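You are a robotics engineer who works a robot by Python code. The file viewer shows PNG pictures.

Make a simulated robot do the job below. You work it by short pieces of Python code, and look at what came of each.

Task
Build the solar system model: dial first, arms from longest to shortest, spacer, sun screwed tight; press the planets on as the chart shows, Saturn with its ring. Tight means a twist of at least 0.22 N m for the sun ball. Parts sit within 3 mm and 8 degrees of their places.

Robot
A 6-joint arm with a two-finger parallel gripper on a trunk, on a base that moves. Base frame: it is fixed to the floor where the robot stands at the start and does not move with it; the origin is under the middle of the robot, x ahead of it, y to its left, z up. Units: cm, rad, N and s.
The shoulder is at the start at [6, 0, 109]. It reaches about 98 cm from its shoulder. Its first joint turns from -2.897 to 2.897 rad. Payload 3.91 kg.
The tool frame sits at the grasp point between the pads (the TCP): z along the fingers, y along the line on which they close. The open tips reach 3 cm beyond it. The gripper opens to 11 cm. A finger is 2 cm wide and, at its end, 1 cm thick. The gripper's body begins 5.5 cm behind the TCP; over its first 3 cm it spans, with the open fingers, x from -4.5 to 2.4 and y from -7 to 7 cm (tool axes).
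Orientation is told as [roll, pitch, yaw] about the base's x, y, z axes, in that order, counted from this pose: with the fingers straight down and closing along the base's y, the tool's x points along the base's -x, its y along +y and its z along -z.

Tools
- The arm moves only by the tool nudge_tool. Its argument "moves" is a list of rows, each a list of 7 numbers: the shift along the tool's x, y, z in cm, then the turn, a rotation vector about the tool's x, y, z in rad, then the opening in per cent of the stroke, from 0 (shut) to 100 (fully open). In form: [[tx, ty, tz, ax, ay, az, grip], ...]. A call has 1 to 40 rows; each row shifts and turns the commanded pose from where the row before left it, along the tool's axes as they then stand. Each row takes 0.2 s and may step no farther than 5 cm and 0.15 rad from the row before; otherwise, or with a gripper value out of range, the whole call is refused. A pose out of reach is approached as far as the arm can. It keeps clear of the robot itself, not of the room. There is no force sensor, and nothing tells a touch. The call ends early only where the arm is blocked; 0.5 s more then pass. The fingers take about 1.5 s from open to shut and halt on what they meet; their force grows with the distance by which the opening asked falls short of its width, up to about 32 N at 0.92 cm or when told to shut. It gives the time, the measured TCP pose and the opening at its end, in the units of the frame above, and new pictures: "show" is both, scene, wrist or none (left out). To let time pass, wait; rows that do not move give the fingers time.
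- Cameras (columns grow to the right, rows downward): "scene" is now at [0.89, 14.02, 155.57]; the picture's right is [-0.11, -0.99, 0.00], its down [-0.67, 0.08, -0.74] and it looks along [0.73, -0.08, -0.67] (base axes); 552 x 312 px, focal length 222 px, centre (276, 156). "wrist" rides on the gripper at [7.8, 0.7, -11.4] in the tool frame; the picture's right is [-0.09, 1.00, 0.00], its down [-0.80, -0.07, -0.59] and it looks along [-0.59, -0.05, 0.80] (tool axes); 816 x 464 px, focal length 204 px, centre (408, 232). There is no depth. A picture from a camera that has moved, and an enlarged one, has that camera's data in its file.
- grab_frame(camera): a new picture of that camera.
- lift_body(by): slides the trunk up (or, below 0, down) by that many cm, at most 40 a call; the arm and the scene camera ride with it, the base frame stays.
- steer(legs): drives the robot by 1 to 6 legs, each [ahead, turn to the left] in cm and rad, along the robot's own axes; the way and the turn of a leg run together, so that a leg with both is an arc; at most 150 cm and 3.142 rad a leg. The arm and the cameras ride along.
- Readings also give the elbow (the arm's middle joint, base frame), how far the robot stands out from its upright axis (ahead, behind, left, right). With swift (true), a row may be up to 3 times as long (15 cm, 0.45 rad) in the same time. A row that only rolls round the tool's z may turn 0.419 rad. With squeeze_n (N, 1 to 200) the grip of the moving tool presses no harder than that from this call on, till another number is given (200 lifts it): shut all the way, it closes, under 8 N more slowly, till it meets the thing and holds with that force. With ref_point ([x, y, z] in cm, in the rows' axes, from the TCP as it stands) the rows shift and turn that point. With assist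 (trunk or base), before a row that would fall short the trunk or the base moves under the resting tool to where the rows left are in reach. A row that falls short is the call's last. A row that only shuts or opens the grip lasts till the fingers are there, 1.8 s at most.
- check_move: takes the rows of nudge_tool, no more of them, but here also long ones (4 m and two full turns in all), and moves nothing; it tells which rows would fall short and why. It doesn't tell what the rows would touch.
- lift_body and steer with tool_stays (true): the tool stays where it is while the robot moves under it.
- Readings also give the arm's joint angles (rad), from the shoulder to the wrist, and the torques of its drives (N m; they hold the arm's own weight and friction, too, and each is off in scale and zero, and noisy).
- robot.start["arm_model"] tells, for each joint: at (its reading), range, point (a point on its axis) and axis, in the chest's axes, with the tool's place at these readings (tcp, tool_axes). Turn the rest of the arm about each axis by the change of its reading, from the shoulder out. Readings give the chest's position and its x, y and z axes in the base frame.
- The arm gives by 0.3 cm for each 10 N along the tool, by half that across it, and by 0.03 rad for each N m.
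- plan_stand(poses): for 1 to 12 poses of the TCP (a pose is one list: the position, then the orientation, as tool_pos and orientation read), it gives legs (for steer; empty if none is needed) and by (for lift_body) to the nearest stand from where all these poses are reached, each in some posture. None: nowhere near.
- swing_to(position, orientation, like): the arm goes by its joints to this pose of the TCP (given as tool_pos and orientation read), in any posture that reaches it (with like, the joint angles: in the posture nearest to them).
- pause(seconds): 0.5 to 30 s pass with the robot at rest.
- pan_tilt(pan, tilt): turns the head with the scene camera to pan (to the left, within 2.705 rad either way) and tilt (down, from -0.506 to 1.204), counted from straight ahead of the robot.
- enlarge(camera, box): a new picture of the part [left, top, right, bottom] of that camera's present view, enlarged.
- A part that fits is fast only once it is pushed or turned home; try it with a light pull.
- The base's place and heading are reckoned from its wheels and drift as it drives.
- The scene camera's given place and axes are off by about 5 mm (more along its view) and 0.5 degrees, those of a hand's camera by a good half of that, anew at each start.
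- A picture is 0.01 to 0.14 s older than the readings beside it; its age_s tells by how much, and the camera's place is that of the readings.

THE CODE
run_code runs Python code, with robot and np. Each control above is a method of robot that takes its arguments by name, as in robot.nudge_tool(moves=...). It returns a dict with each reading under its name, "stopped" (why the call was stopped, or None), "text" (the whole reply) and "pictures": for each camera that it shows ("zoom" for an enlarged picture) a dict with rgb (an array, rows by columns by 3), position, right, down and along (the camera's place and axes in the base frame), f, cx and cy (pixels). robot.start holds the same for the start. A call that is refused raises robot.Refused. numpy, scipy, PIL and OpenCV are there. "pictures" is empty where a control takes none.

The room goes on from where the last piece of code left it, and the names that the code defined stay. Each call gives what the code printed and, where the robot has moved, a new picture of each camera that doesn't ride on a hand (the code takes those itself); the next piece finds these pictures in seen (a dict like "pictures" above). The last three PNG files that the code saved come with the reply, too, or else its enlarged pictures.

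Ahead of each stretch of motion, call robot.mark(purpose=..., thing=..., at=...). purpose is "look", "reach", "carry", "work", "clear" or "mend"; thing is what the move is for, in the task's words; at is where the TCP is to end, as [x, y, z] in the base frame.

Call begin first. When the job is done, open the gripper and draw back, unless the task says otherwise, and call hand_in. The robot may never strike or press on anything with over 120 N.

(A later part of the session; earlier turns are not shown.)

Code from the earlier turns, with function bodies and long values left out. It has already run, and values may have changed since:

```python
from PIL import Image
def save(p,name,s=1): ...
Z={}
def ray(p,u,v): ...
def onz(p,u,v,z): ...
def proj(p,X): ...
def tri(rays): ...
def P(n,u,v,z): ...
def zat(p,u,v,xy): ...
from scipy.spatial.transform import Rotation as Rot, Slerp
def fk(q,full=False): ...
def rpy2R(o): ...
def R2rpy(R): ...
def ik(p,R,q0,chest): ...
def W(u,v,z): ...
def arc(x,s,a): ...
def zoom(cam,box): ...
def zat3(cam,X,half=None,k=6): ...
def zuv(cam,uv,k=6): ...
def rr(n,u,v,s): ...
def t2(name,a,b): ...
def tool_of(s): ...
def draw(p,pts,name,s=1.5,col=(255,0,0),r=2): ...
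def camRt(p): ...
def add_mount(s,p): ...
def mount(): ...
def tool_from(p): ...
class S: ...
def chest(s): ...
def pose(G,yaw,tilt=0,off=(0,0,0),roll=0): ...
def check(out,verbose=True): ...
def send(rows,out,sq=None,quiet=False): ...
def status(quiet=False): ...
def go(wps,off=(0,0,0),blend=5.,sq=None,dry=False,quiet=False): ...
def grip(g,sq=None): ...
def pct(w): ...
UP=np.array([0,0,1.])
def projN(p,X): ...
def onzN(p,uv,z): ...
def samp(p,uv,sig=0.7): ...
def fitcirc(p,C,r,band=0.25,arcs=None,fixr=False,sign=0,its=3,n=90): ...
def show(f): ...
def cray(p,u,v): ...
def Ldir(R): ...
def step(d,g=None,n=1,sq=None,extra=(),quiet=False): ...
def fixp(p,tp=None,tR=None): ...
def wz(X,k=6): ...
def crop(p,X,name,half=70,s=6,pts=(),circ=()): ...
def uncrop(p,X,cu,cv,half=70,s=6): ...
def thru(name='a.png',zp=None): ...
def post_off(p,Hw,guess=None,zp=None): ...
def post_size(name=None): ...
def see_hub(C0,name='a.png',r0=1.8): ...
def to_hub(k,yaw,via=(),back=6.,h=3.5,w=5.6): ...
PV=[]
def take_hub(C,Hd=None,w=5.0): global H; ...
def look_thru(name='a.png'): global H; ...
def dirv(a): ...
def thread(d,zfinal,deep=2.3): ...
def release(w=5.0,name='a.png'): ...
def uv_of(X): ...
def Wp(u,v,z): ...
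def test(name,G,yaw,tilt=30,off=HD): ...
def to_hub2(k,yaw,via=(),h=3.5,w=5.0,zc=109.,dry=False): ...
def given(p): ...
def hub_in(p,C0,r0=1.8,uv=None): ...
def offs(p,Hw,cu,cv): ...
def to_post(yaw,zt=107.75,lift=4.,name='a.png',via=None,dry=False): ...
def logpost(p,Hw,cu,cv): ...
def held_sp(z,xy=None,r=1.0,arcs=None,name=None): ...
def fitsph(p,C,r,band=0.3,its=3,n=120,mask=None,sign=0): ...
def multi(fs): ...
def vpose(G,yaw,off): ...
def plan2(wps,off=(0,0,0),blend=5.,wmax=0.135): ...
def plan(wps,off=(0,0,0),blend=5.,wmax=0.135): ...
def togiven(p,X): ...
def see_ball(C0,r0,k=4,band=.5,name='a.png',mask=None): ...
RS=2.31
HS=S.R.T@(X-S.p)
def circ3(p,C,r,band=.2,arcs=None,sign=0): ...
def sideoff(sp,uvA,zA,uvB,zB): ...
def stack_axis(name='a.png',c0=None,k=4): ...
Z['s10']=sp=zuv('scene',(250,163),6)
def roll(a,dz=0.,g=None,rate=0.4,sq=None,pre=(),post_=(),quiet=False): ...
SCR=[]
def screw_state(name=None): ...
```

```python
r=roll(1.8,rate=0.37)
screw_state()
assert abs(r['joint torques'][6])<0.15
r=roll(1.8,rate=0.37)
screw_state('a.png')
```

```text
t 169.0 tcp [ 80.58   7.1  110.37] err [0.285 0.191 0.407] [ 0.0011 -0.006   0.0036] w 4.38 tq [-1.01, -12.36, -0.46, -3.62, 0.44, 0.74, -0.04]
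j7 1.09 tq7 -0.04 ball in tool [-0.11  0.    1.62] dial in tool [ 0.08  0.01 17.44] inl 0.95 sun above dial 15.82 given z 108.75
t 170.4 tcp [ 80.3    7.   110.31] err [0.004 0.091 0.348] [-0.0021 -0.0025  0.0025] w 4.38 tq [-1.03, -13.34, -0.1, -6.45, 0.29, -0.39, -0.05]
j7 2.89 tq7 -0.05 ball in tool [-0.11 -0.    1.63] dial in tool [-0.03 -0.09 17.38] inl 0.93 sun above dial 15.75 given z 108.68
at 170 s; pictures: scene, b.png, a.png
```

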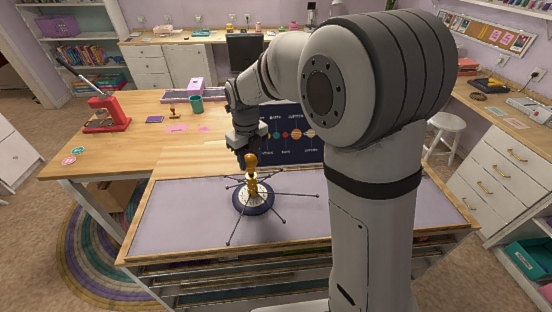

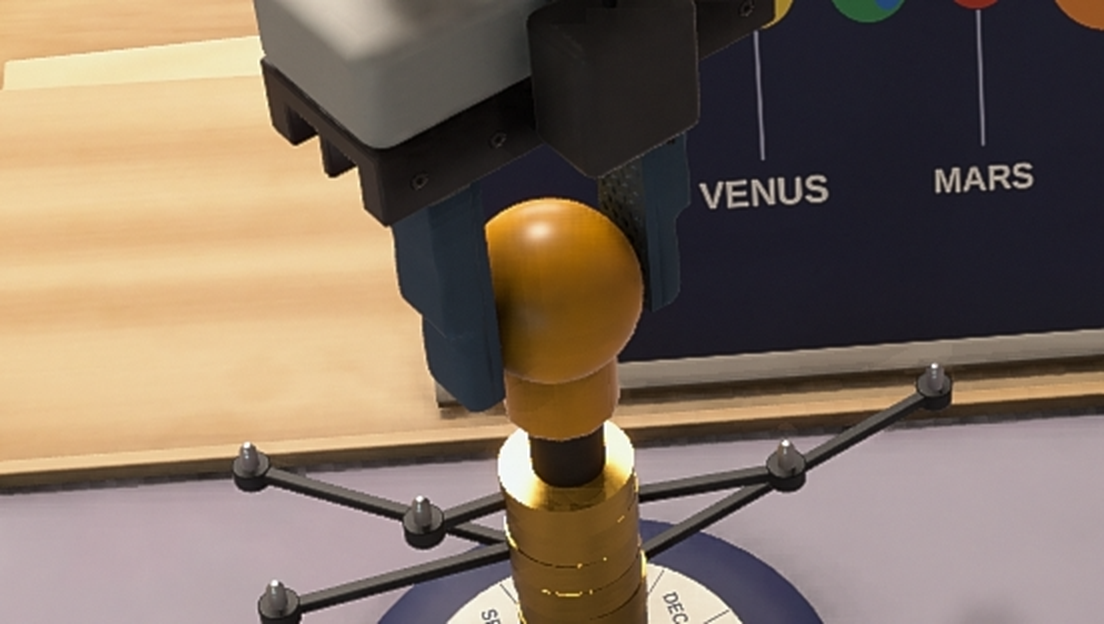

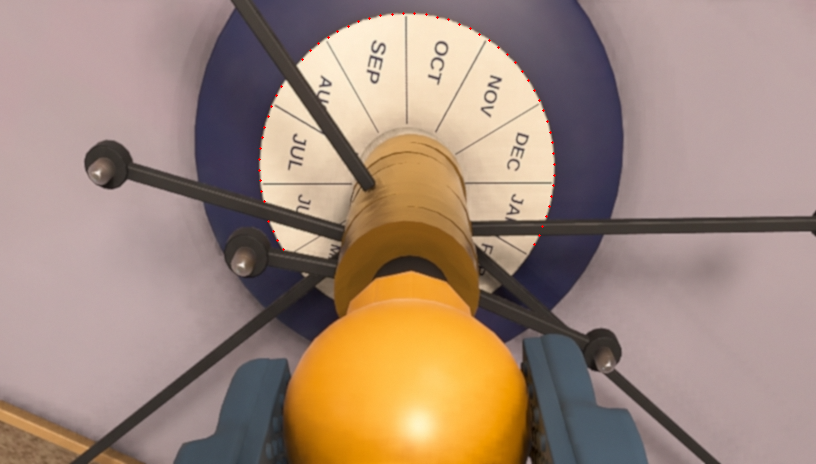

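```python
r=roll(-5.75,g=pct(5.6),rate=0.415,pre=[pct(5.6)])
def ball_now():
    X0=S.p+S.R@HS;p=wz(X0,4);f=fitsph(p,X0,RS,.5,its=4);X=f['o']+f['d']*RS/np.sin(f['al']);T_=S.R.T@(X-S.p);print('ball in tool',T_.round(3),'inl %.2f'%f['inl']);return T_
HS=ball_now();screw_state('a.png')
```

```text
t 174.1 tcp [ 80.27   6.93 109.91] err [-0.025  0.023 -0.048] [-0.0004  0.0003 -0.0012] w 5.61 tq [0.44, -15.02, -0.37, -8.11, -0.07, 0.02, -0.05]
ball in tool [-0.08  -0.057  1.335] inl 0.89
j7 -2.86 tq7 -0.05 ball in tool [-0.08 -0.06  1.34] dial in tool [-0.03 -0.13 17.07] inl 0.95 sun above dial 15.73 given z 108.58
at 174 s; pictures: scene, b.png, a.png
```

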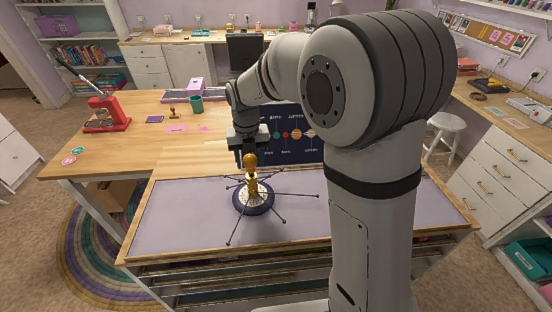

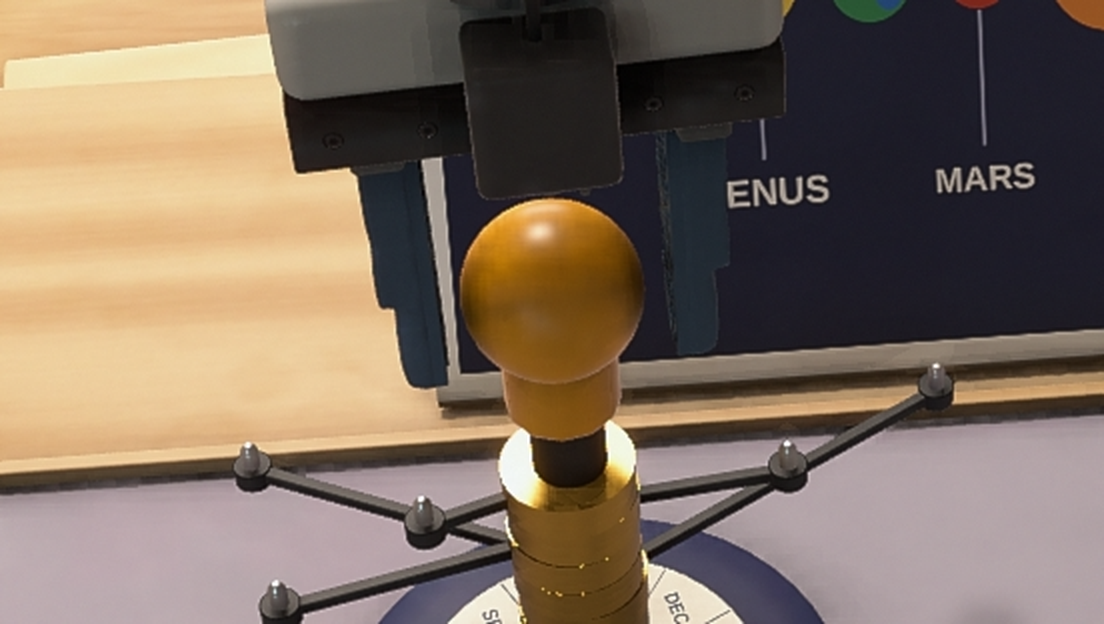

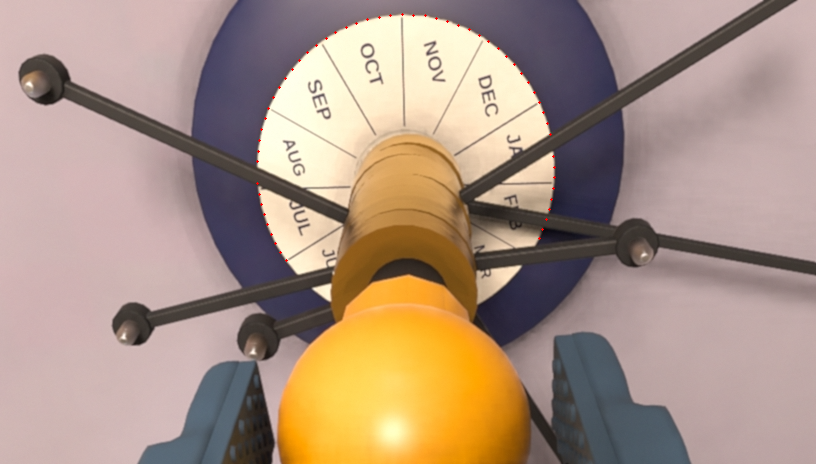

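```python
r=roll(5.75,dz=0.1,g=0,rate=0.415,sq=10,pre=[0])
screw_state('a.png')
```

```text
t 179.2 tcp [ 80.21   6.91 109.8 ] err [-0.088 -0.003 -0.059] [-0.0037 -0.0004 -0.0005] w 4.49 tq [0.65, -15.37, -0.27, -7.88, 0.01, -0.11, -0.13]
j7 2.89 tq7 -0.13 ball in tool [-0.05 -0.01  1.31] dial in tool [ 0.08 -0.1  16.96] inl 0.95 sun above dial 15.65 given z 108.49
at 179 s; pictures: scene, b.png, a.png
```

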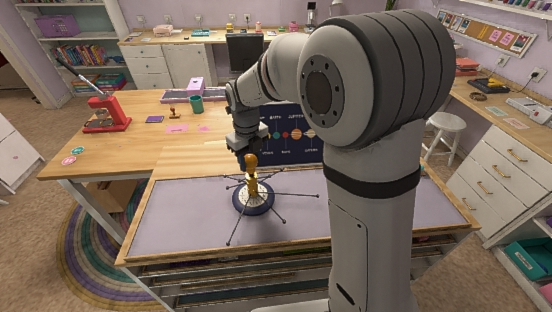

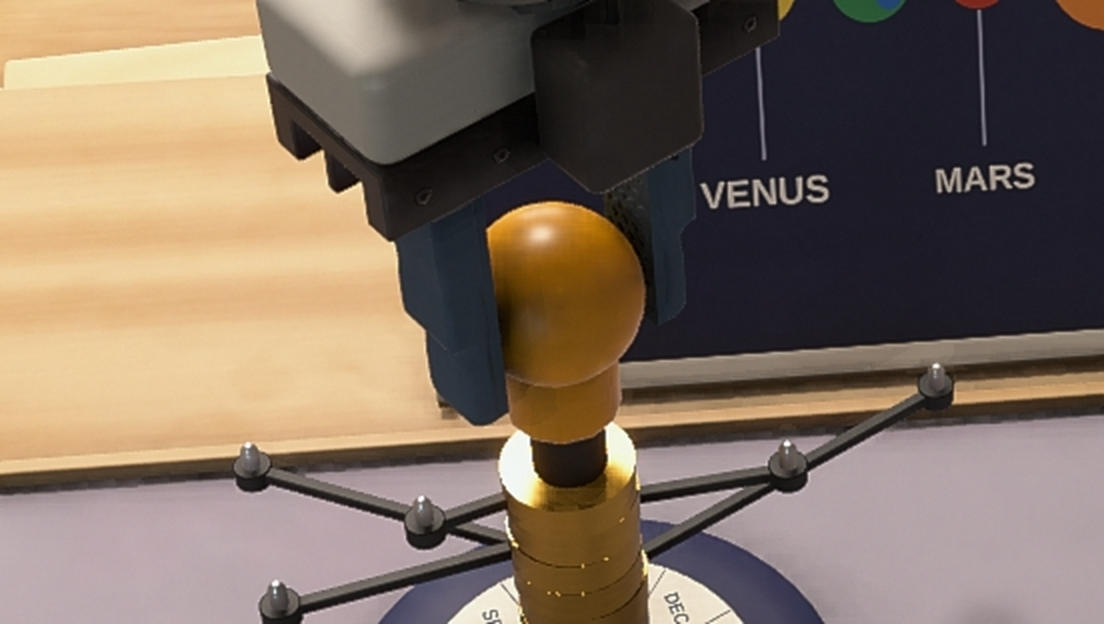

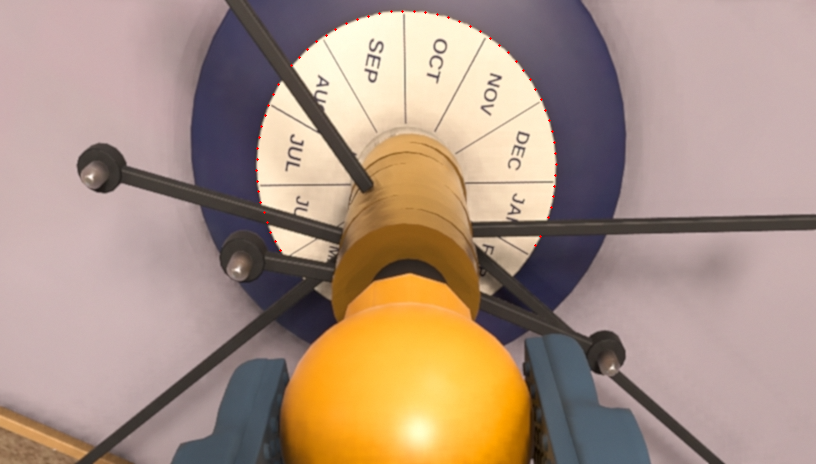

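```python
r=roll(-5.75,g=pct(5.5),rate=0.415,pre=[pct(5.5)])
HS=ball_now()
r=roll(2.85,dz=0.08,g=0,rate=0.41,sq=10,pre=[0]);screw_state()
for a in (1.45,1.45):
    if r['joint torques'][6]>0.08: break
    r=roll(a,rate=0.37);screw_state()
screw_state('a.png')
```

```text
t 183.1 tcp [ 80.42   6.99 109.83] err [ 0.125  0.077 -0.026] [-0.001  -0.0054 -0.0001] w 5.46 tq [0.03, -15.65, -0.45, -7.77, 0.06, -0.09, 0.0]
ball in tool [ 0.536 -0.154  0.396] inl 0.38
t 186.1 tcp [ 80.51   7.18 109.76] err [ 0.21   0.266 -0.017] [-0.0044 -0.0003 -0.0048] w 4.48 tq [-0.57, -15.19, -0.49, -6.94, 0.29, 0.52, 0.01]
j7 -0.00 tq7 0.01 ball in tool [0.53 0.04 0.51] dial in tool [ 0.75  0.11 16.11] inl 0.33 sun above dial 15.60 given z 109.26
t 187.4 tcp [ 80.46   6.99 109.82] err [0.164 0.081 0.036] [-0.0054 -0.0007 -0.0092] w 4.48 tq [-1.21, -16.79, -0.32, -9.56, 0.49, -0.23, 0.02]
j7 1.46 tq7 0.02 ball in tool [0.32 0.08 0.74] dial in tool [ 0.03  0.09 16.87] inl 0.90 sun above dial 16.14 given z 109.08
t 188.6 tcp [ 80.35   7.06 109.73] err [ 0.049  0.146 -0.054] [-0.0055  0.0019 -0.0102] w 4.48 tq [-0.62, -16.33, -0.39, -9.74, 0.43, -0.32, -0.01]
j7 2.90 tq7 -0.01 ball in tool [0.35 0.   0.71] dial in tool [-0.01 -0.06 16.83] inl 0.95 sun above dial 16.12 given z 109.01
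j7 2.90 tq7 -0.01 ball in tool [ 0.31 -0.02  0.75] dial in tool [-0.   -0.06 16.83] inl 0.93 sun above dial 16.08 given z 108.98
at 189 s; pictures: scene, b.png, a.png
```

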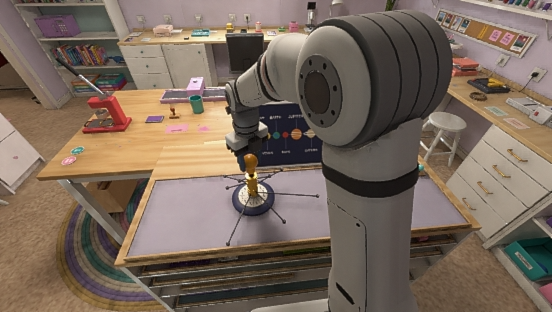

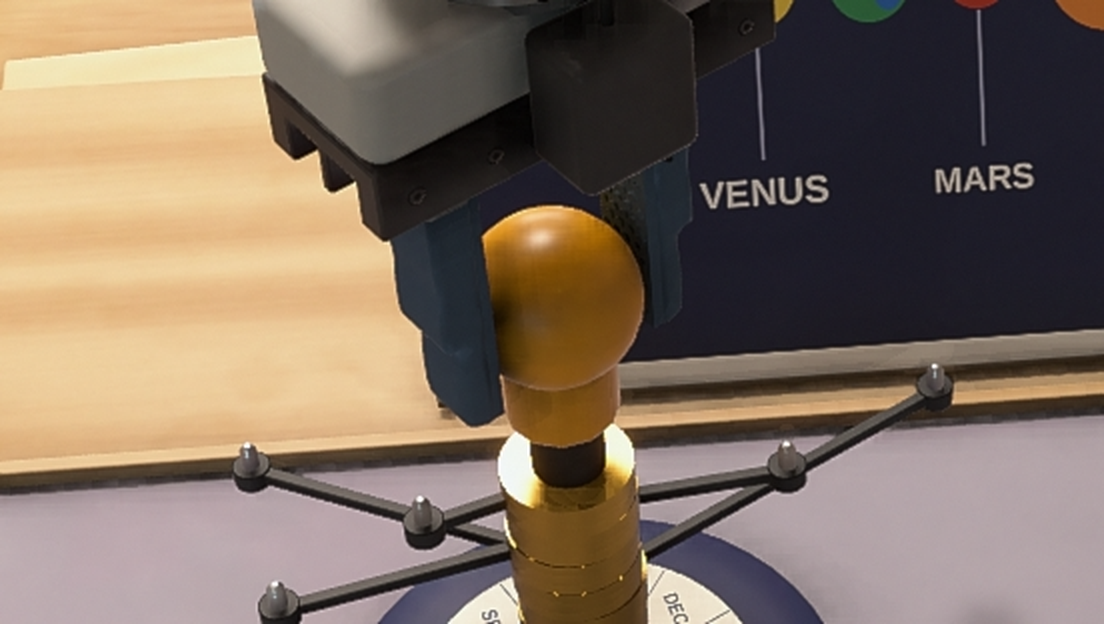

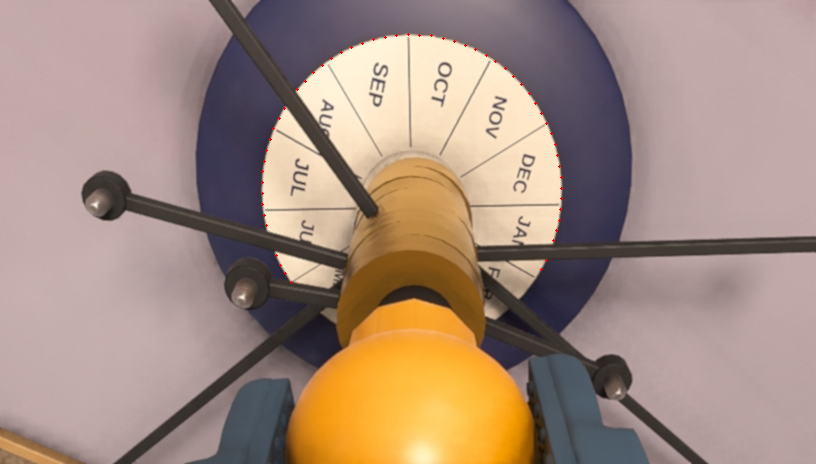

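```python
HS=np.array([-0.07,0,1.3])
r=roll(-5.75,g=pct(5.5),rate=0.415,pre=[pct(5.5)])
screw_state()
r=roll(0.6,dz=0.05,g=0,rate=0.3,sq=10,pre=[0]);screw_state()
for i in range(8):
    if r['joint torques'][6]>0.07: break
    r=roll(0.6,rate=0.3);screw_state()
screw_state('a.png')
```

```text
t 192.3 tcp [ 80.4    6.94 109.62] err [ 0.102  0.026 -0.156] [-0.0013 -0.002  -0.0015] w 5.49 tq [0.9, -15.2, -0.26, -8.02, 0.06, -0.07, -0.01]
j7 -2.86 tq7 -0.01 ball in tool [-0.15 -0.1   1.3 ] dial in tool [-0.14 -0.17 16.83] inl 0.97 sun above dial 15.53 given z 108.32
t 194.3 tcp [ 80.39   7.13 109.83] err [0.09  0.215 0.098] [-0.0012 -0.0018 -0.0065] w 4.47 tq [0.1, -14.82, -0.22, -7.97, -0.17, -0.05, -0.04]
j7 -2.25 tq7 -0.04 ball in tool [-0.19 -0.    1.34] dial in tool [-0.23 -0.04 16.84] inl 0.95 sun above dial 15.50 given z 108.49
t 195.1 tcp [ 80.37   7.1  109.73] err [ 0.074  0.188 -0.003] [-0.0029 -0.0002 -0.0065] w 4.47 tq [1.43, -14.95, -0.27, -7.38, -0.44, 0.24, -0.03]
j7 -1.66 tq7 -0.03 ball in tool [-0.2  -0.01  1.34] dial in tool [-0.25 -0.01 16.83] inl 0.90 sun above dial 15.49 given z 108.38
t 195.9 tcp [ 80.5    7.02 109.75] err [0.205 0.106 0.018] [-0.0034 -0.0009 -0.0063] w 4.47 tq [0.53, -15.09, -0.28, -7.95, 0.02, 0.03, -0.07]
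j7 -1.06 tq7 -0.07 ball in tool [-0.2  -0.01  1.35] dial in tool [-0.24  0.04 16.82] inl 0.90 sun above dial 15.47 given z 108.39
t 196.7 tcp [ 80.28   7.04 109.57] err [-0.014  0.13  -0.162] [-0.004   0.0031 -0.0057] w 4.47 tq [0.15, -15.81, -0.31, -7.51, -0.06, -0.01, -0.06]
j7 -0.46 tq7 -0.06 ball in tool [-0.2  -0.01  1.35] dial in tool [-0.21  0.07 16.81] inl 0.92 sun above dial 15.46 given z 108.21
t 197.5 tcp [ 80.4    7.13 109.68] err [ 0.101  0.221 -0.046] [ 0.0006  0.0024 -0.0054] w 4.47 tq [1.54, -15.57, -0.31, -7.28, -0.44, 0.26, 0.04]
j7 0.14 tq7 0.04 ball in tool [-0.18 -0.01  1.3 ] dial in tool [-0.16  0.08 16.8 ] inl 0.95 sun above dial 15.50 given z 108.38
t 198.3 tcp [ 80.45   7.   109.72] err [ 0.15   0.09  -0.014] [ 0.0018 -0.0001 -0.0096] w 4.47 tq [1.51, -15.32, -0.53, -7.37, -0.4, 0.25, 0.01]
j7 0.74 tq7 0.01 ball in tool [-0.18  0.01  1.28] dial in tool [-0.11  0.06 16.81] inl 0.92 sun above dial 15.52 given z 108.43
t 199.3 tcp [ 80.38   7.09 109.65] err [ 0.079  0.181 -0.078] [ 0.0025  0.0017 -0.0056] w 4.47 tq [1.4, -16.19, -0.21, -7.24, -0.19, 0.68, 0.01]
j7 1.34 tq7 0.01 ball in tool [-0.2   0.    1.34] dial in tool [-0.09  0.03 16.79] inl 0.95 sun above dial 15.45 given z 108.31
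t 200.6 tcp [ 80.45   7.03 109.73] err [ 0.155  0.116 -0.002] [ 0.0019  0.0001 -0.0064] w 4.47 tq [-0.58, -18.23, -0.42, -8.96, 0.13, 0.3, -0.03]
j7 1.94 tq7 -0.03 ball in tool [-0.2  -0.    1.34] dial in tool [-0.09 -0.01 16.77] inl 0.97 sun above dial 15.43 given z 108.38
t 201.9 tcp [ 80.39   7.09 109.75] err [0.095 0.179 0.019] [-0.001   0.0005 -0.0058] w 4.47 tq [0.15, -20.02, -0.29, -11.51, -0.16, -0.21, -0.04]
j7 2.54 tq7 -0.04 ball in tool [-0.19 -0.01  1.34] dial in tool [-0.08 -0.04 16.74] inl 0.90 sun above dial 15.41 given z 108.41
j7 2.54 tq7 -0.04 ball in tool [-0.19 -0.01  1.34] dial in tool [-0.07 -0.04 16.73] inl 0.92 sun above dial 15.39 given z 108.41
at 202 s; pictures: scene, b.png, a.png
```

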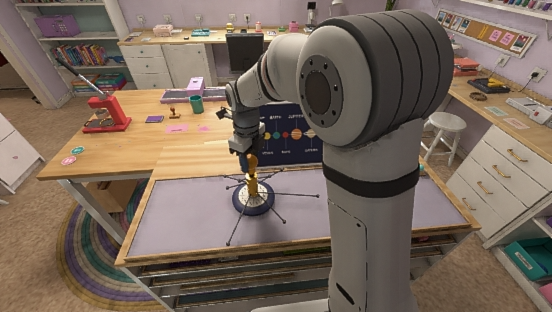

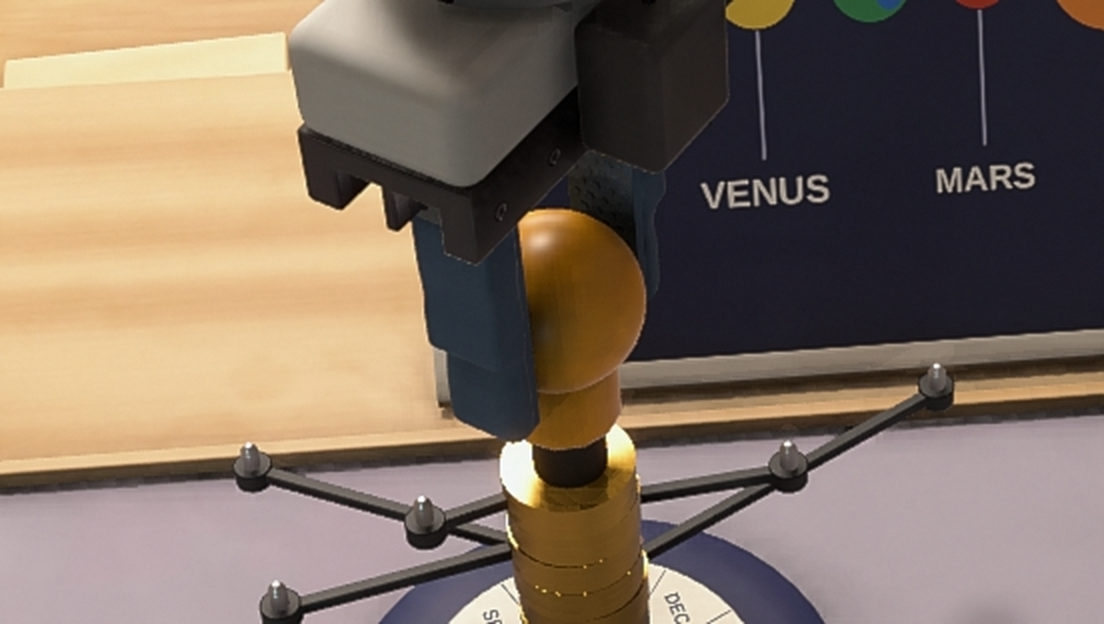

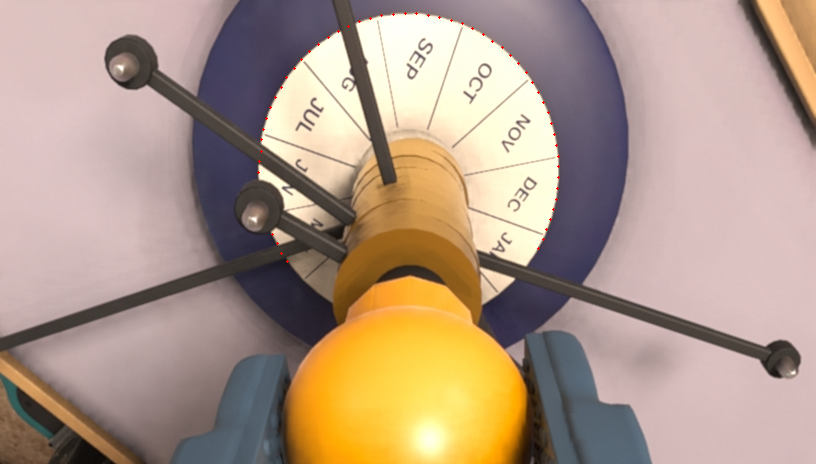

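```python
r=roll(-5.4,g=pct(5.5),rate=0.415,pre=[pct(5.5)])
screw_state()
r=roll(1.2,dz=0.15,g=0,rate=0.4,sq=10,pre=[0]);screw_state()
for i in range(5):
    if r['joint torques'][6]>0.07: break
    r=roll(0.8,rate=0.4);screw_state()
screw_state('a.png')
```

```text
t 206.4 tcp [ 80.34   6.97 109.67] err [ 0.042  0.057 -0.06 ] [-0.0004 -0.0003 -0.0069] w 5.47 tq [0.14, -15.61, -0.36, -7.67, -0.02, -0.06, 0.02]
j7 -2.85 tq7 0.02 ball in tool [-0.12  0.02  1.35] dial in tool [-0.08 -0.03 16.77] inl 0.93 sun above dial 15.42 given z 108.32
t 208.7 tcp [ 80.33   7.11 109.82] err [0.027 0.198 0.241] [-0.0014 -0.0001 -0.0053] w 4.48 tq [1.51, -13.97, -0.26, -6.55, -0.37, 0.25, 0.0]
j7 -1.66 tq7 0.00 ball in tool [-0.14 -0.01  1.39] dial in tool [-0.18  0.01 16.78] inl 0.90 sun above dial 15.40 given z 108.44
t 209.4 tcp [ 80.35   7.14 109.51] err [ 0.047  0.23  -0.068] [-0.0012 -0.0011 -0.0025] w 4.48 tq [1.32, -13.77, -0.28, -5.9, -0.04, 0.74, 0.04]
j7 -0.86 tq7 0.04 ball in tool [-0.14 -0.01  1.38] dial in tool [-0.14  0.08 16.76] inl 0.95 sun above dial 15.38 given z 108.13
t 210.2 tcp [ 80.37   7.18 109.62] err [0.067 0.269 0.042] [ 0.0037 -0.0052 -0.0006] w 4.48 tq [0.78, -15.37, -0.41, -5.61, 0.21, 0.97, 0.09]
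j7 -0.06 tq7 0.09 ball in tool [-0.14 -0.01  1.37] dial in tool [ 0.01  0.11 16.75] inl 0.90 sun above dial 15.38 given z 108.25
j7 -0.06 tq7 0.09 ball in tool [-0.14 -0.01  1.37] dial in tool [ 0.01  0.11 16.75] inl 0.90 sun above dial 15.39 given z 108.26
at 210 s; pictures: scene, b.png, a.png
```

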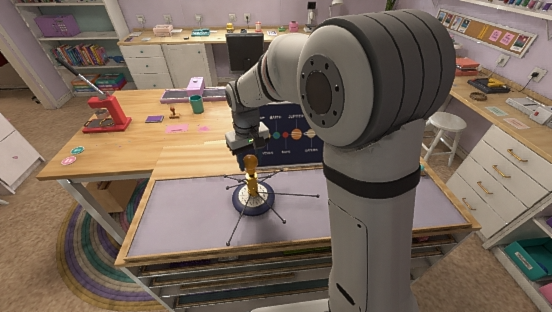

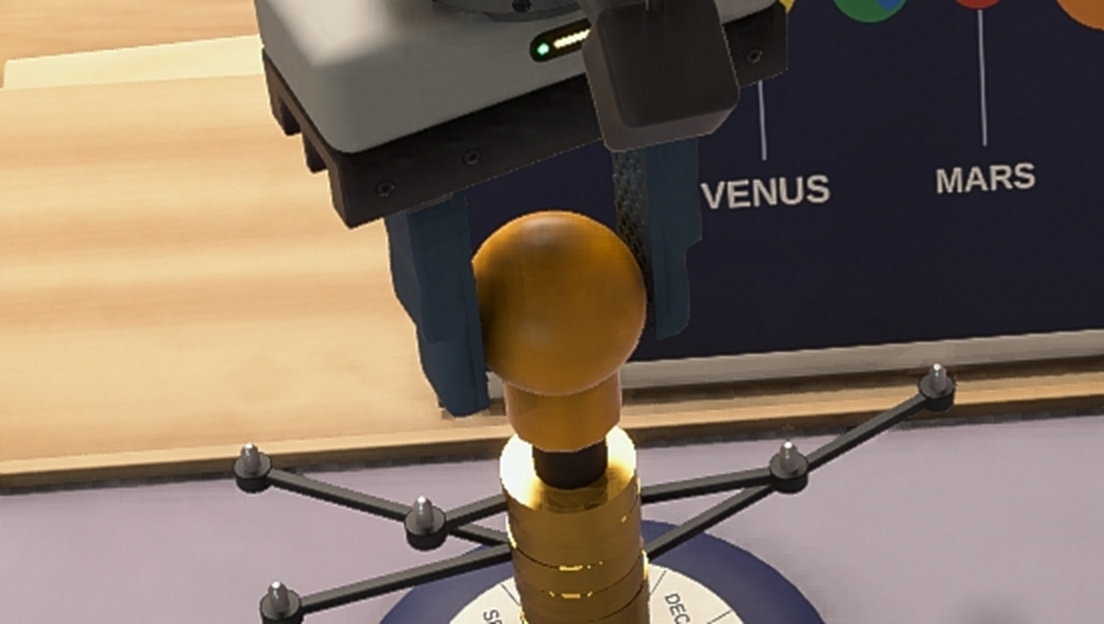

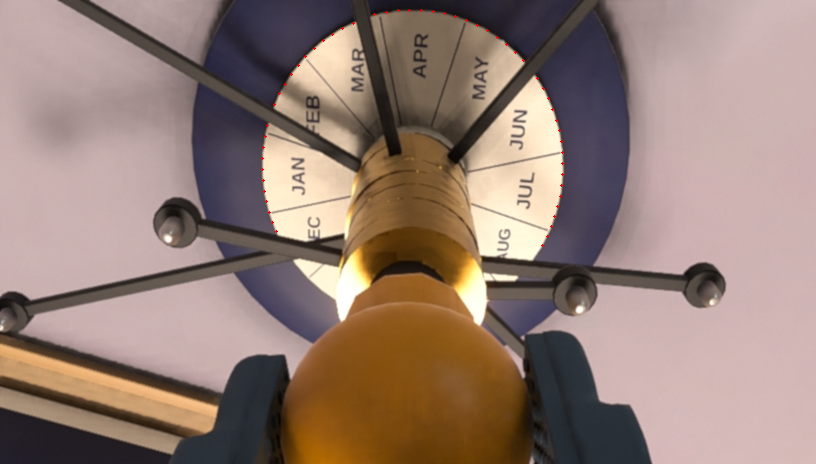

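```python
base7=np.mean([l['tq'][5+1] for l in S.log if l['t']<206]);print('zero',base7,np.std([l['tq'][6] for l in S.log if l['t']<206]))
def collar(): 
    p=zuv('wrist',(410,196),6);return Image.fromarray(p['rgb'].astype(np.uint8)).crop((250,60,570,260))
ims=[collar()]
for i in range(2):
    r=roll(0.25,rate=0.25);screw_state();ims.append(collar())
    if r['joint torques'][6]-base7>0.3: break
def sheet(ims,name,s=1):
    w=sum(i.width for i in ims);im=Image.new('RGB',(w,ims[0].height));x=0
    for i in ims: im.paste(i,(x,0));x+=i.width
    im.resize((int(w*s),int(im.height*s))).save(name)
sheet(ims,'c.png',1.3)
```

```text
zero -0.031010101010101012 0.03295221362546194
t 211.0 tcp [ 80.35   6.96 109.58] err [ 0.054  0.049 -0.001] [ 0.0015 -0.0032  0.0014] w 4.48 tq [-0.16, -16.66, -0.32, -7.48, 0.39, 0.36, 0.04]
j7 0.19 tq7 0.04 ball in tool [-0.18 -0.01  1.34] dial in tool [-0.09  0.09 16.73] inl 0.92 sun above dial 15.40 given z 108.24
t 211.6 tcp [ 80.41   7.09 109.65] err [0.112 0.183 0.073] [ 0.001  -0.004   0.0013] w 4.48 tq [-0.41, -16.35, -0.43, -7.99, 0.31, 0.45, 0.17]
j7 0.44 tq7 0.17 ball in tool [-0.18 -0.    1.32] dial in tool [-0.06  0.1  16.74] inl 0.89 sun above dial 15.42 given z 108.33
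at 212 s; pictures: scene, c.png
```

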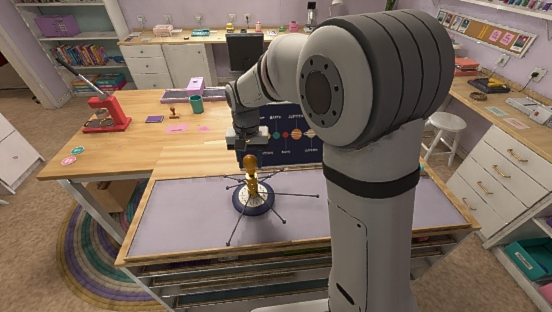

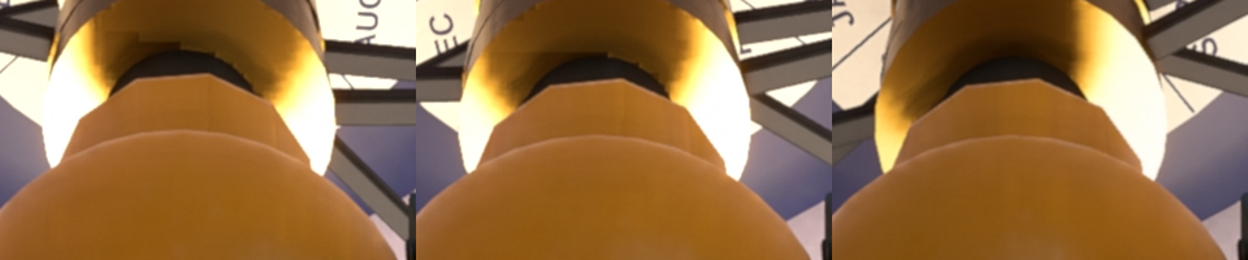

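```python
ims=[collar()]
for i in range(2):
    r=roll(0.35,rate=0.2);screw_state();ims.append(collar())
    if r['joint torques'][6]-base7>0.32: break
sheet(ims,'c.png',1.3);screw_state('a.png')
```

```text
t 212.8 tcp [ 80.29   7.05 109.63] err [-0.004  0.138  0.046] [-0.0011 -0.0044  0.0018] w 4.48 tq [0.77, -16.19, -0.61, -9.17, -0.1, -0.08, 0.1]
j7 0.79 tq7 0.10 ball in tool [-0.24  0.    1.33] dial in tool [-0.1   0.1  16.75] inl 0.90 sun above dial 15.42 given z 108.29
t 213.6 tcp [ 80.51   7.02 109.65] err [0.212 0.108 0.074] [-0.0014 -0.0041  0.0023] w 4.5 tq [0.76, -15.43, -0.38, -6.89, -0.07, 0.35, 0.13]
j7 1.14 tq7 0.13 ball in tool [-0.12 -0.    1.4 ] dial in tool [ 0.04  0.07 16.76] inl 0.93 sun above dial 15.36 given z 108.25
j7 1.14 tq7 0.13 ball in tool [-0.12 -0.    1.4 ] dial in tool [ 0.04  0.07 16.76] inl 0.92 sun above dial 15.36 given z 108.25
at 214 s; pictures: scene, c.png, b.png, a.png
```

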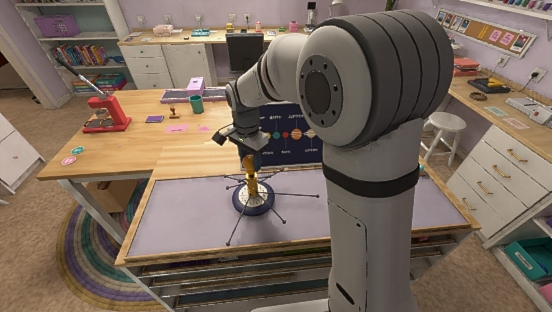

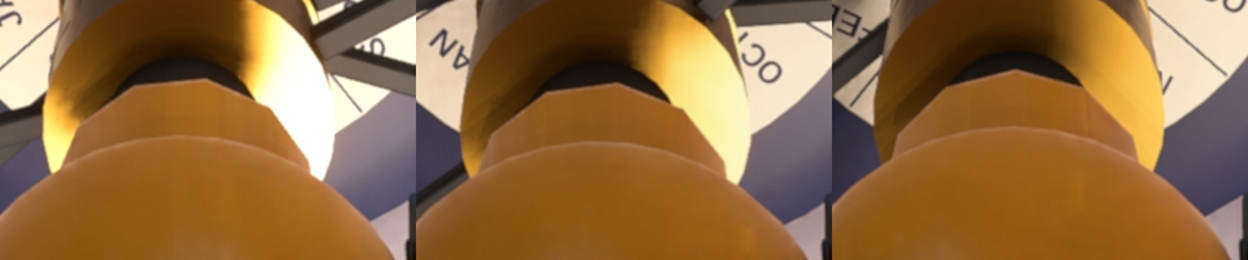

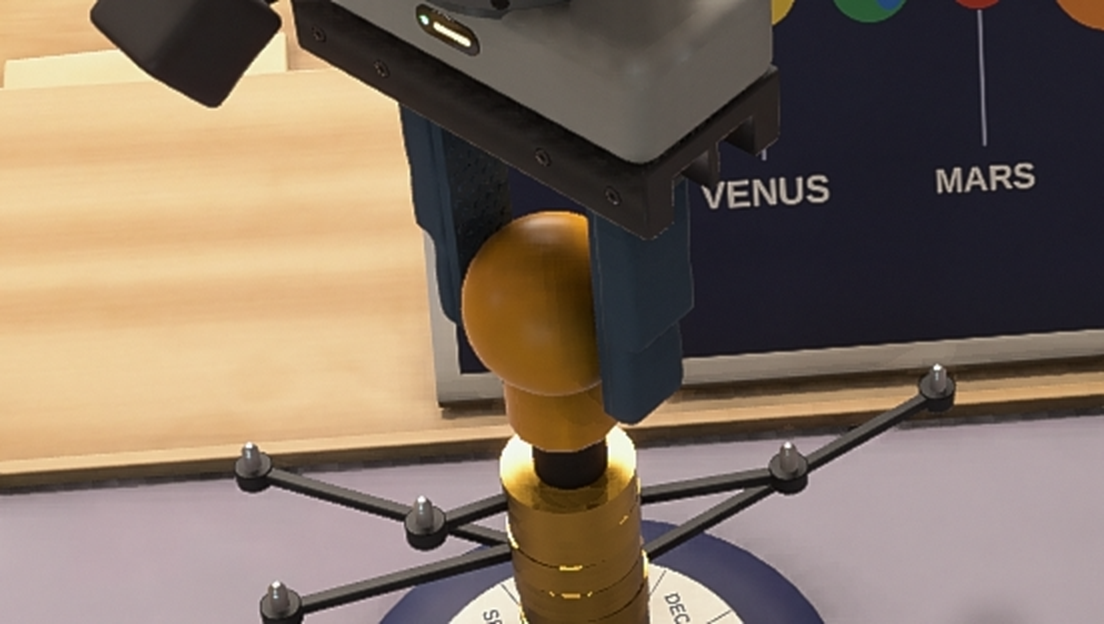

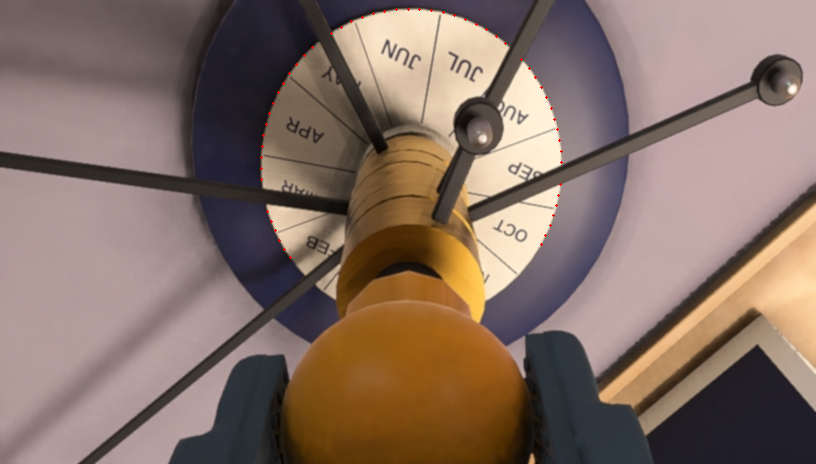

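```python
ims=[collar()]
r=roll(0.3,rate=0.15,g=0,sq=20,pre=[0]);screw_state();ims.append(collar())
if r['joint torques'][6]-base7<0.32:
    r=roll(0.3,rate=0.15);screw_state();ims.append(collar())
sheet(ims,'c.png',1.3);screw_state('a.png')
```

```text
t 214.5 tcp [ 80.44   6.89 109.65] err [ 0.138 -0.018  0.072] [-0.0032 -0.0026  0.0042] w 4.45 tq [0.86, -16.45, -0.41, -8.87, 0.28, 0.15, 0.31]
j7 1.43 tq7 0.31 ball in tool [-0.13 -0.    1.42] dial in tool [ 0.05  0.04 16.75] inl 0.93 sun above dial 15.34 given z 108.24
j7 1.43 tq7 0.31 ball in tool [-0.13 -0.01  1.42] dial in tool [ 0.04  0.04 16.76] inl 0.95 sun above dial 15.34 given z 108.24
at 215 s; pictures: scene, c.png, b.png, a.png
```

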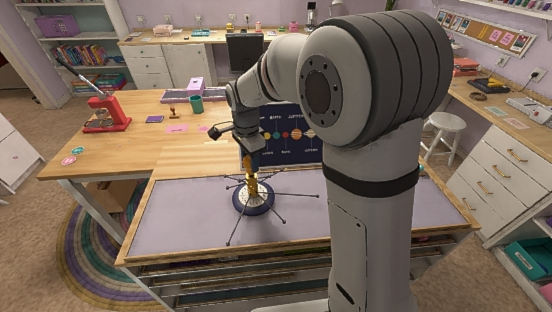

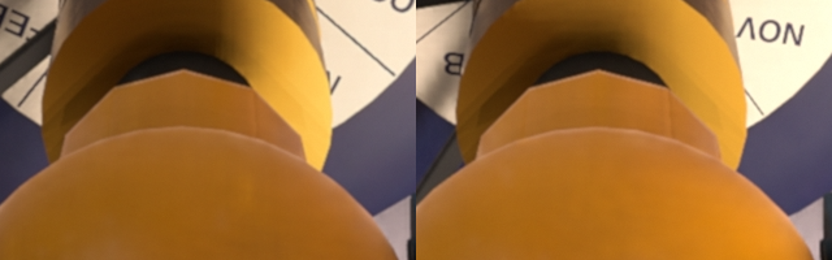

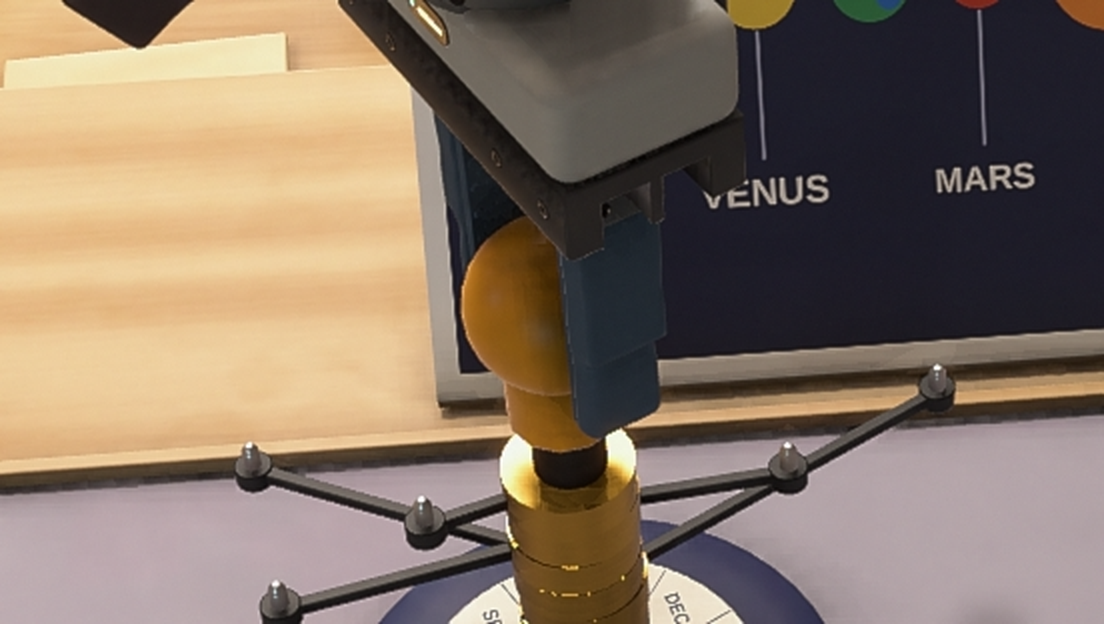

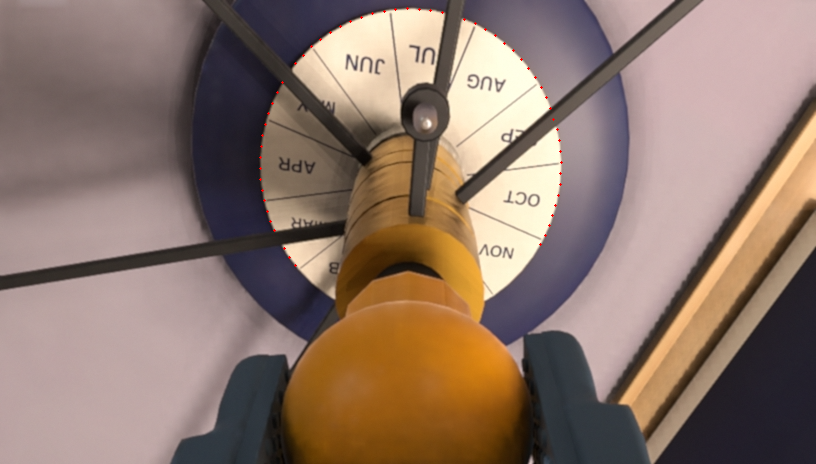

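```python
ims=[collar()]
r=roll(0.25,rate=0.125);screw_state();ims.append(collar())
print([robot.pause(seconds=0.5)['joint torques'][6] for i in range(1)])
sheet(ims,'c.png',1.3);screw_state('a.png')
```

```text
t 215.3 tcp [ 80.54   7.13 109.63] err [0.241 0.217 0.053] [-0.002  -0.0024  0.0044] w 4.45 tq [-0.13, -16.95, -0.48, -7.51, 0.51, 0.32, 0.35]
j7 1.68 tq7 0.35 ball in tool [-0.13 -0.    1.41] dial in tool [ 0.05  0.03 16.74] inl 0.98 sun above dial 15.33 given z 108.22
[0.28]
j7 1.68 tq7 0.35 ball in tool [-0.13 -0.    1.41] dial in tool [ 0.06  0.03 16.75] inl 0.95 sun above dial 15.34 given z 108.21
at 216 s; pictures: scene, c.png, b.png, a.png
```

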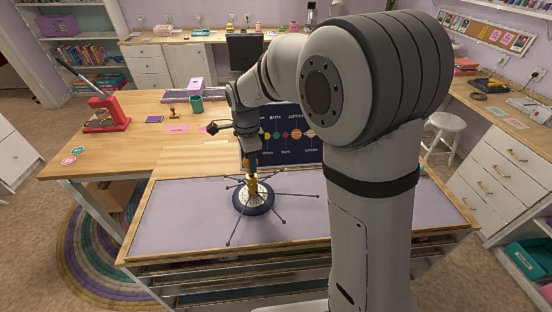

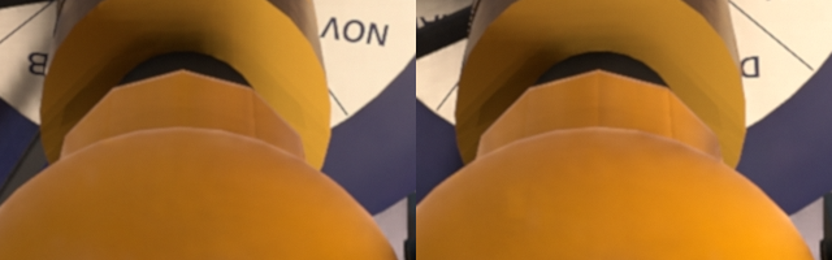

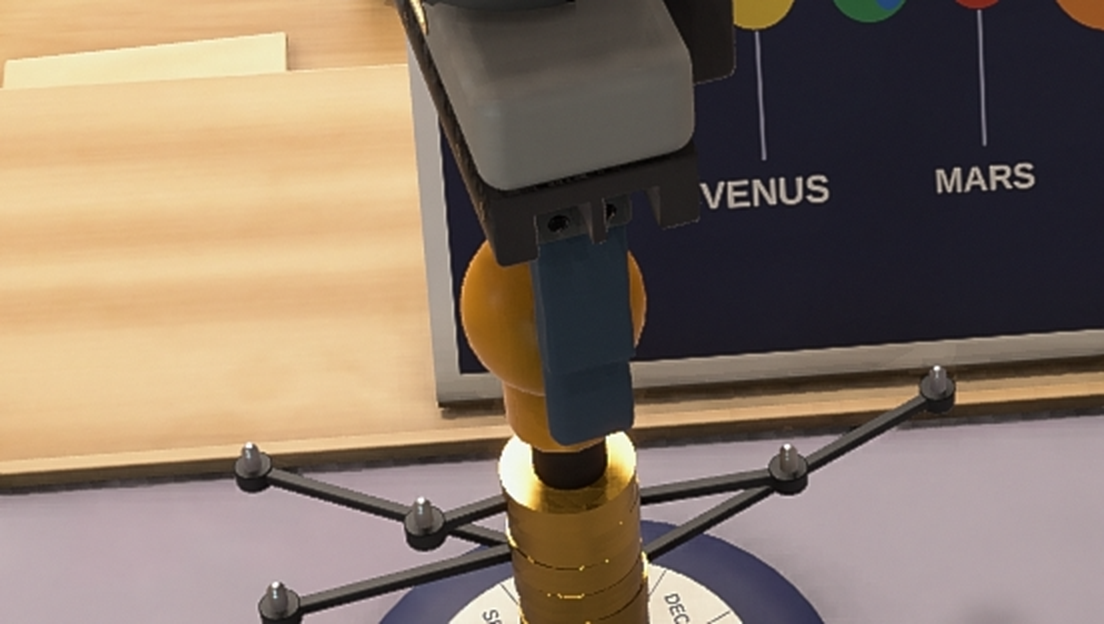

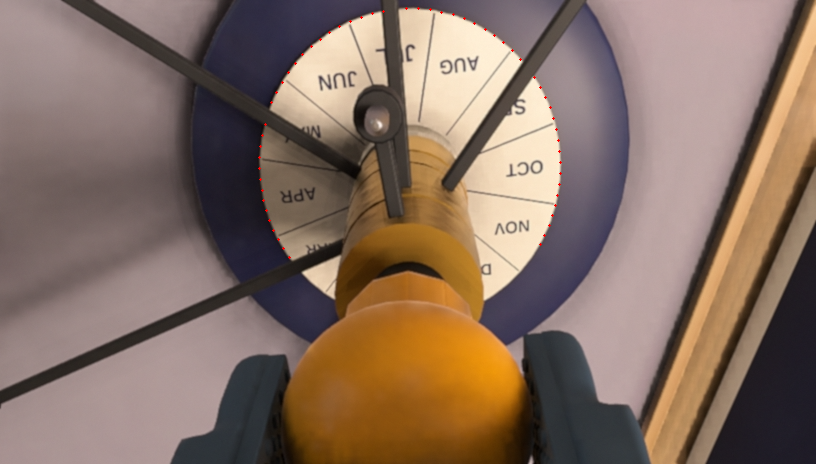

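```python
robot.mark(purpose='clear',thing='sun ball',at=(S.p+6*UP).tolist())
r=grip(pct(5.6),sq=200)
screw_state()
PLN={'Mars':([96.1,-19.3,93.7],.87),'Neptune':([97.8,-23.9,94.0],1.22),'Jupiter':([99.45,-28.55,94.5],1.75),'Mercury':([101.1,-33.2,93.6],.8),
     'Earth':([102.8,-37.85,93.95],1.1),'Saturn':([104.5,-42.5,94.25],1.45),'Venus':([106.15,-47.1,93.9],1.08),'Uranus':([107.85,-51.75,94.05],1.25)}
import colorsys
def findball(p,C,r):
    best=None
    for dx in (-.5,0,.5):
        for dy in (-.5,0,.5):
            try: f=fitsph(p,np.array(C)+[dx,dy,0],r,.35,its=3,n=60)
            except Exception as e: continue
            rr_=np.linalg.norm(np.array(C)-f['o'])*np.sin(f['al'])
            if abs(rr_-r)<0.2 and (best is None or f['inl']>best['inl']): best=f
            if best is not None and best['inl']>0.9: return best
    return best
FITS={}
for k,(C,r0) in PLN.items():
    fs=[]
    for i,pv in enumerate(PV):
        g_=given(pv)
        if (np.array(C)-g_['position'])@g_['along']<3: continue
        uv=proj(g_,C)
        if 50<uv[0]<766 and 50<uv[1]<414:
            f=findball(g_,C,r0)
            if f and f['inl']>0.6: f['i']=i;fs.append(f)
    FITS[k]=fs
    if len(fs)>=2:
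        X,e,rs=multi(fs);print(k,X.round(2),uv_of(X),np.round(e,2),np.round(rs,3),[(f['i'],round(f['inl'],2)) for f in fs])
    else: print(k,'few',len(fs))
```

```text
t 217.3 tcp [ 80.3    7.   109.72] err [0.001 0.089 0.141] [-0.0031 -0.0027 -0.0076] w 5.65 tq [0.87, -14.86, -0.35, -8.2, 0.03, -0.05, -0.08]
j7 1.70 tq7 -0.08 ball in tool [-0.22  0.16  1.48] dial in tool [-0.01  0.19 16.79] inl 0.93 sun above dial 15.31 given z 108.24
Mars [ 95.77 -19.56  94.3 ] [  5.61 -30.18  94.3 ] [0.04 0.04] [0.845 0.842] [(0, np.float64(1.0)), (6, np.float64(0.98))]
Neptune [ 97.49 -23.98  94.46] [  5.75 -34.92  94.46] [0.05 0.05] [1.133 1.13 ] [(0, np.float64(0.98)), (6, np.float64(0.92))]
Jupiter [ 99.67 -28.27  93.84] [  6.38 -39.68  93.84] [0.02 0.02 0.05] [1.684 1.682 1.709] [(4, np.float64(0.7)), (5, np.float64(0.73)), (7, np.float64(0.63))]
Mercury [101.5  -33.04  93.24] [  6.52 -44.79  93.24] [0.1  0.08 0.15 0.13] [0.789 0.786 0.801 0.791] [(1, np.float64(0.88)), (4, np.float64(0.95)), (7, np.float64(0.9)), (12, np.float64(0.87))]
Earth [103.18 -37.77  93.45] [  6.52 -49.81  93.45] [0.04 0.04] [1.08  1.101] [(3, np.float64(0.98)), (8, np.float64(0.97))]
Saturn [104.95 -42.58  94.02] [  6.59 -54.94  94.02] [0.06 0.06] [1.348 1.399] [(3, np.float64(0.67)), (10, np.float64(0.7))]
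Venus [106.71 -47.17  93.62] [  6.72 -59.85  93.62] [0.07 0.1  0.12] [1.071 1.104 1.089] [(2, np.float64(0.77)), (9, np.float64(0.93)), (11, np.float64(1.0))]
Uranus [108.43 -51.85  93.73] [  6.79 -64.84  93.73] [0.09 0.08 0.12] [1.186 1.2   1.186] [(2, np.float64(0.8)), (9, np.float64(1.0)), (11, np.float64(0.98))]
at 217 s; pictures: scene, 612_zoom.png, 613_zoom.png, 614_zoom.png
```

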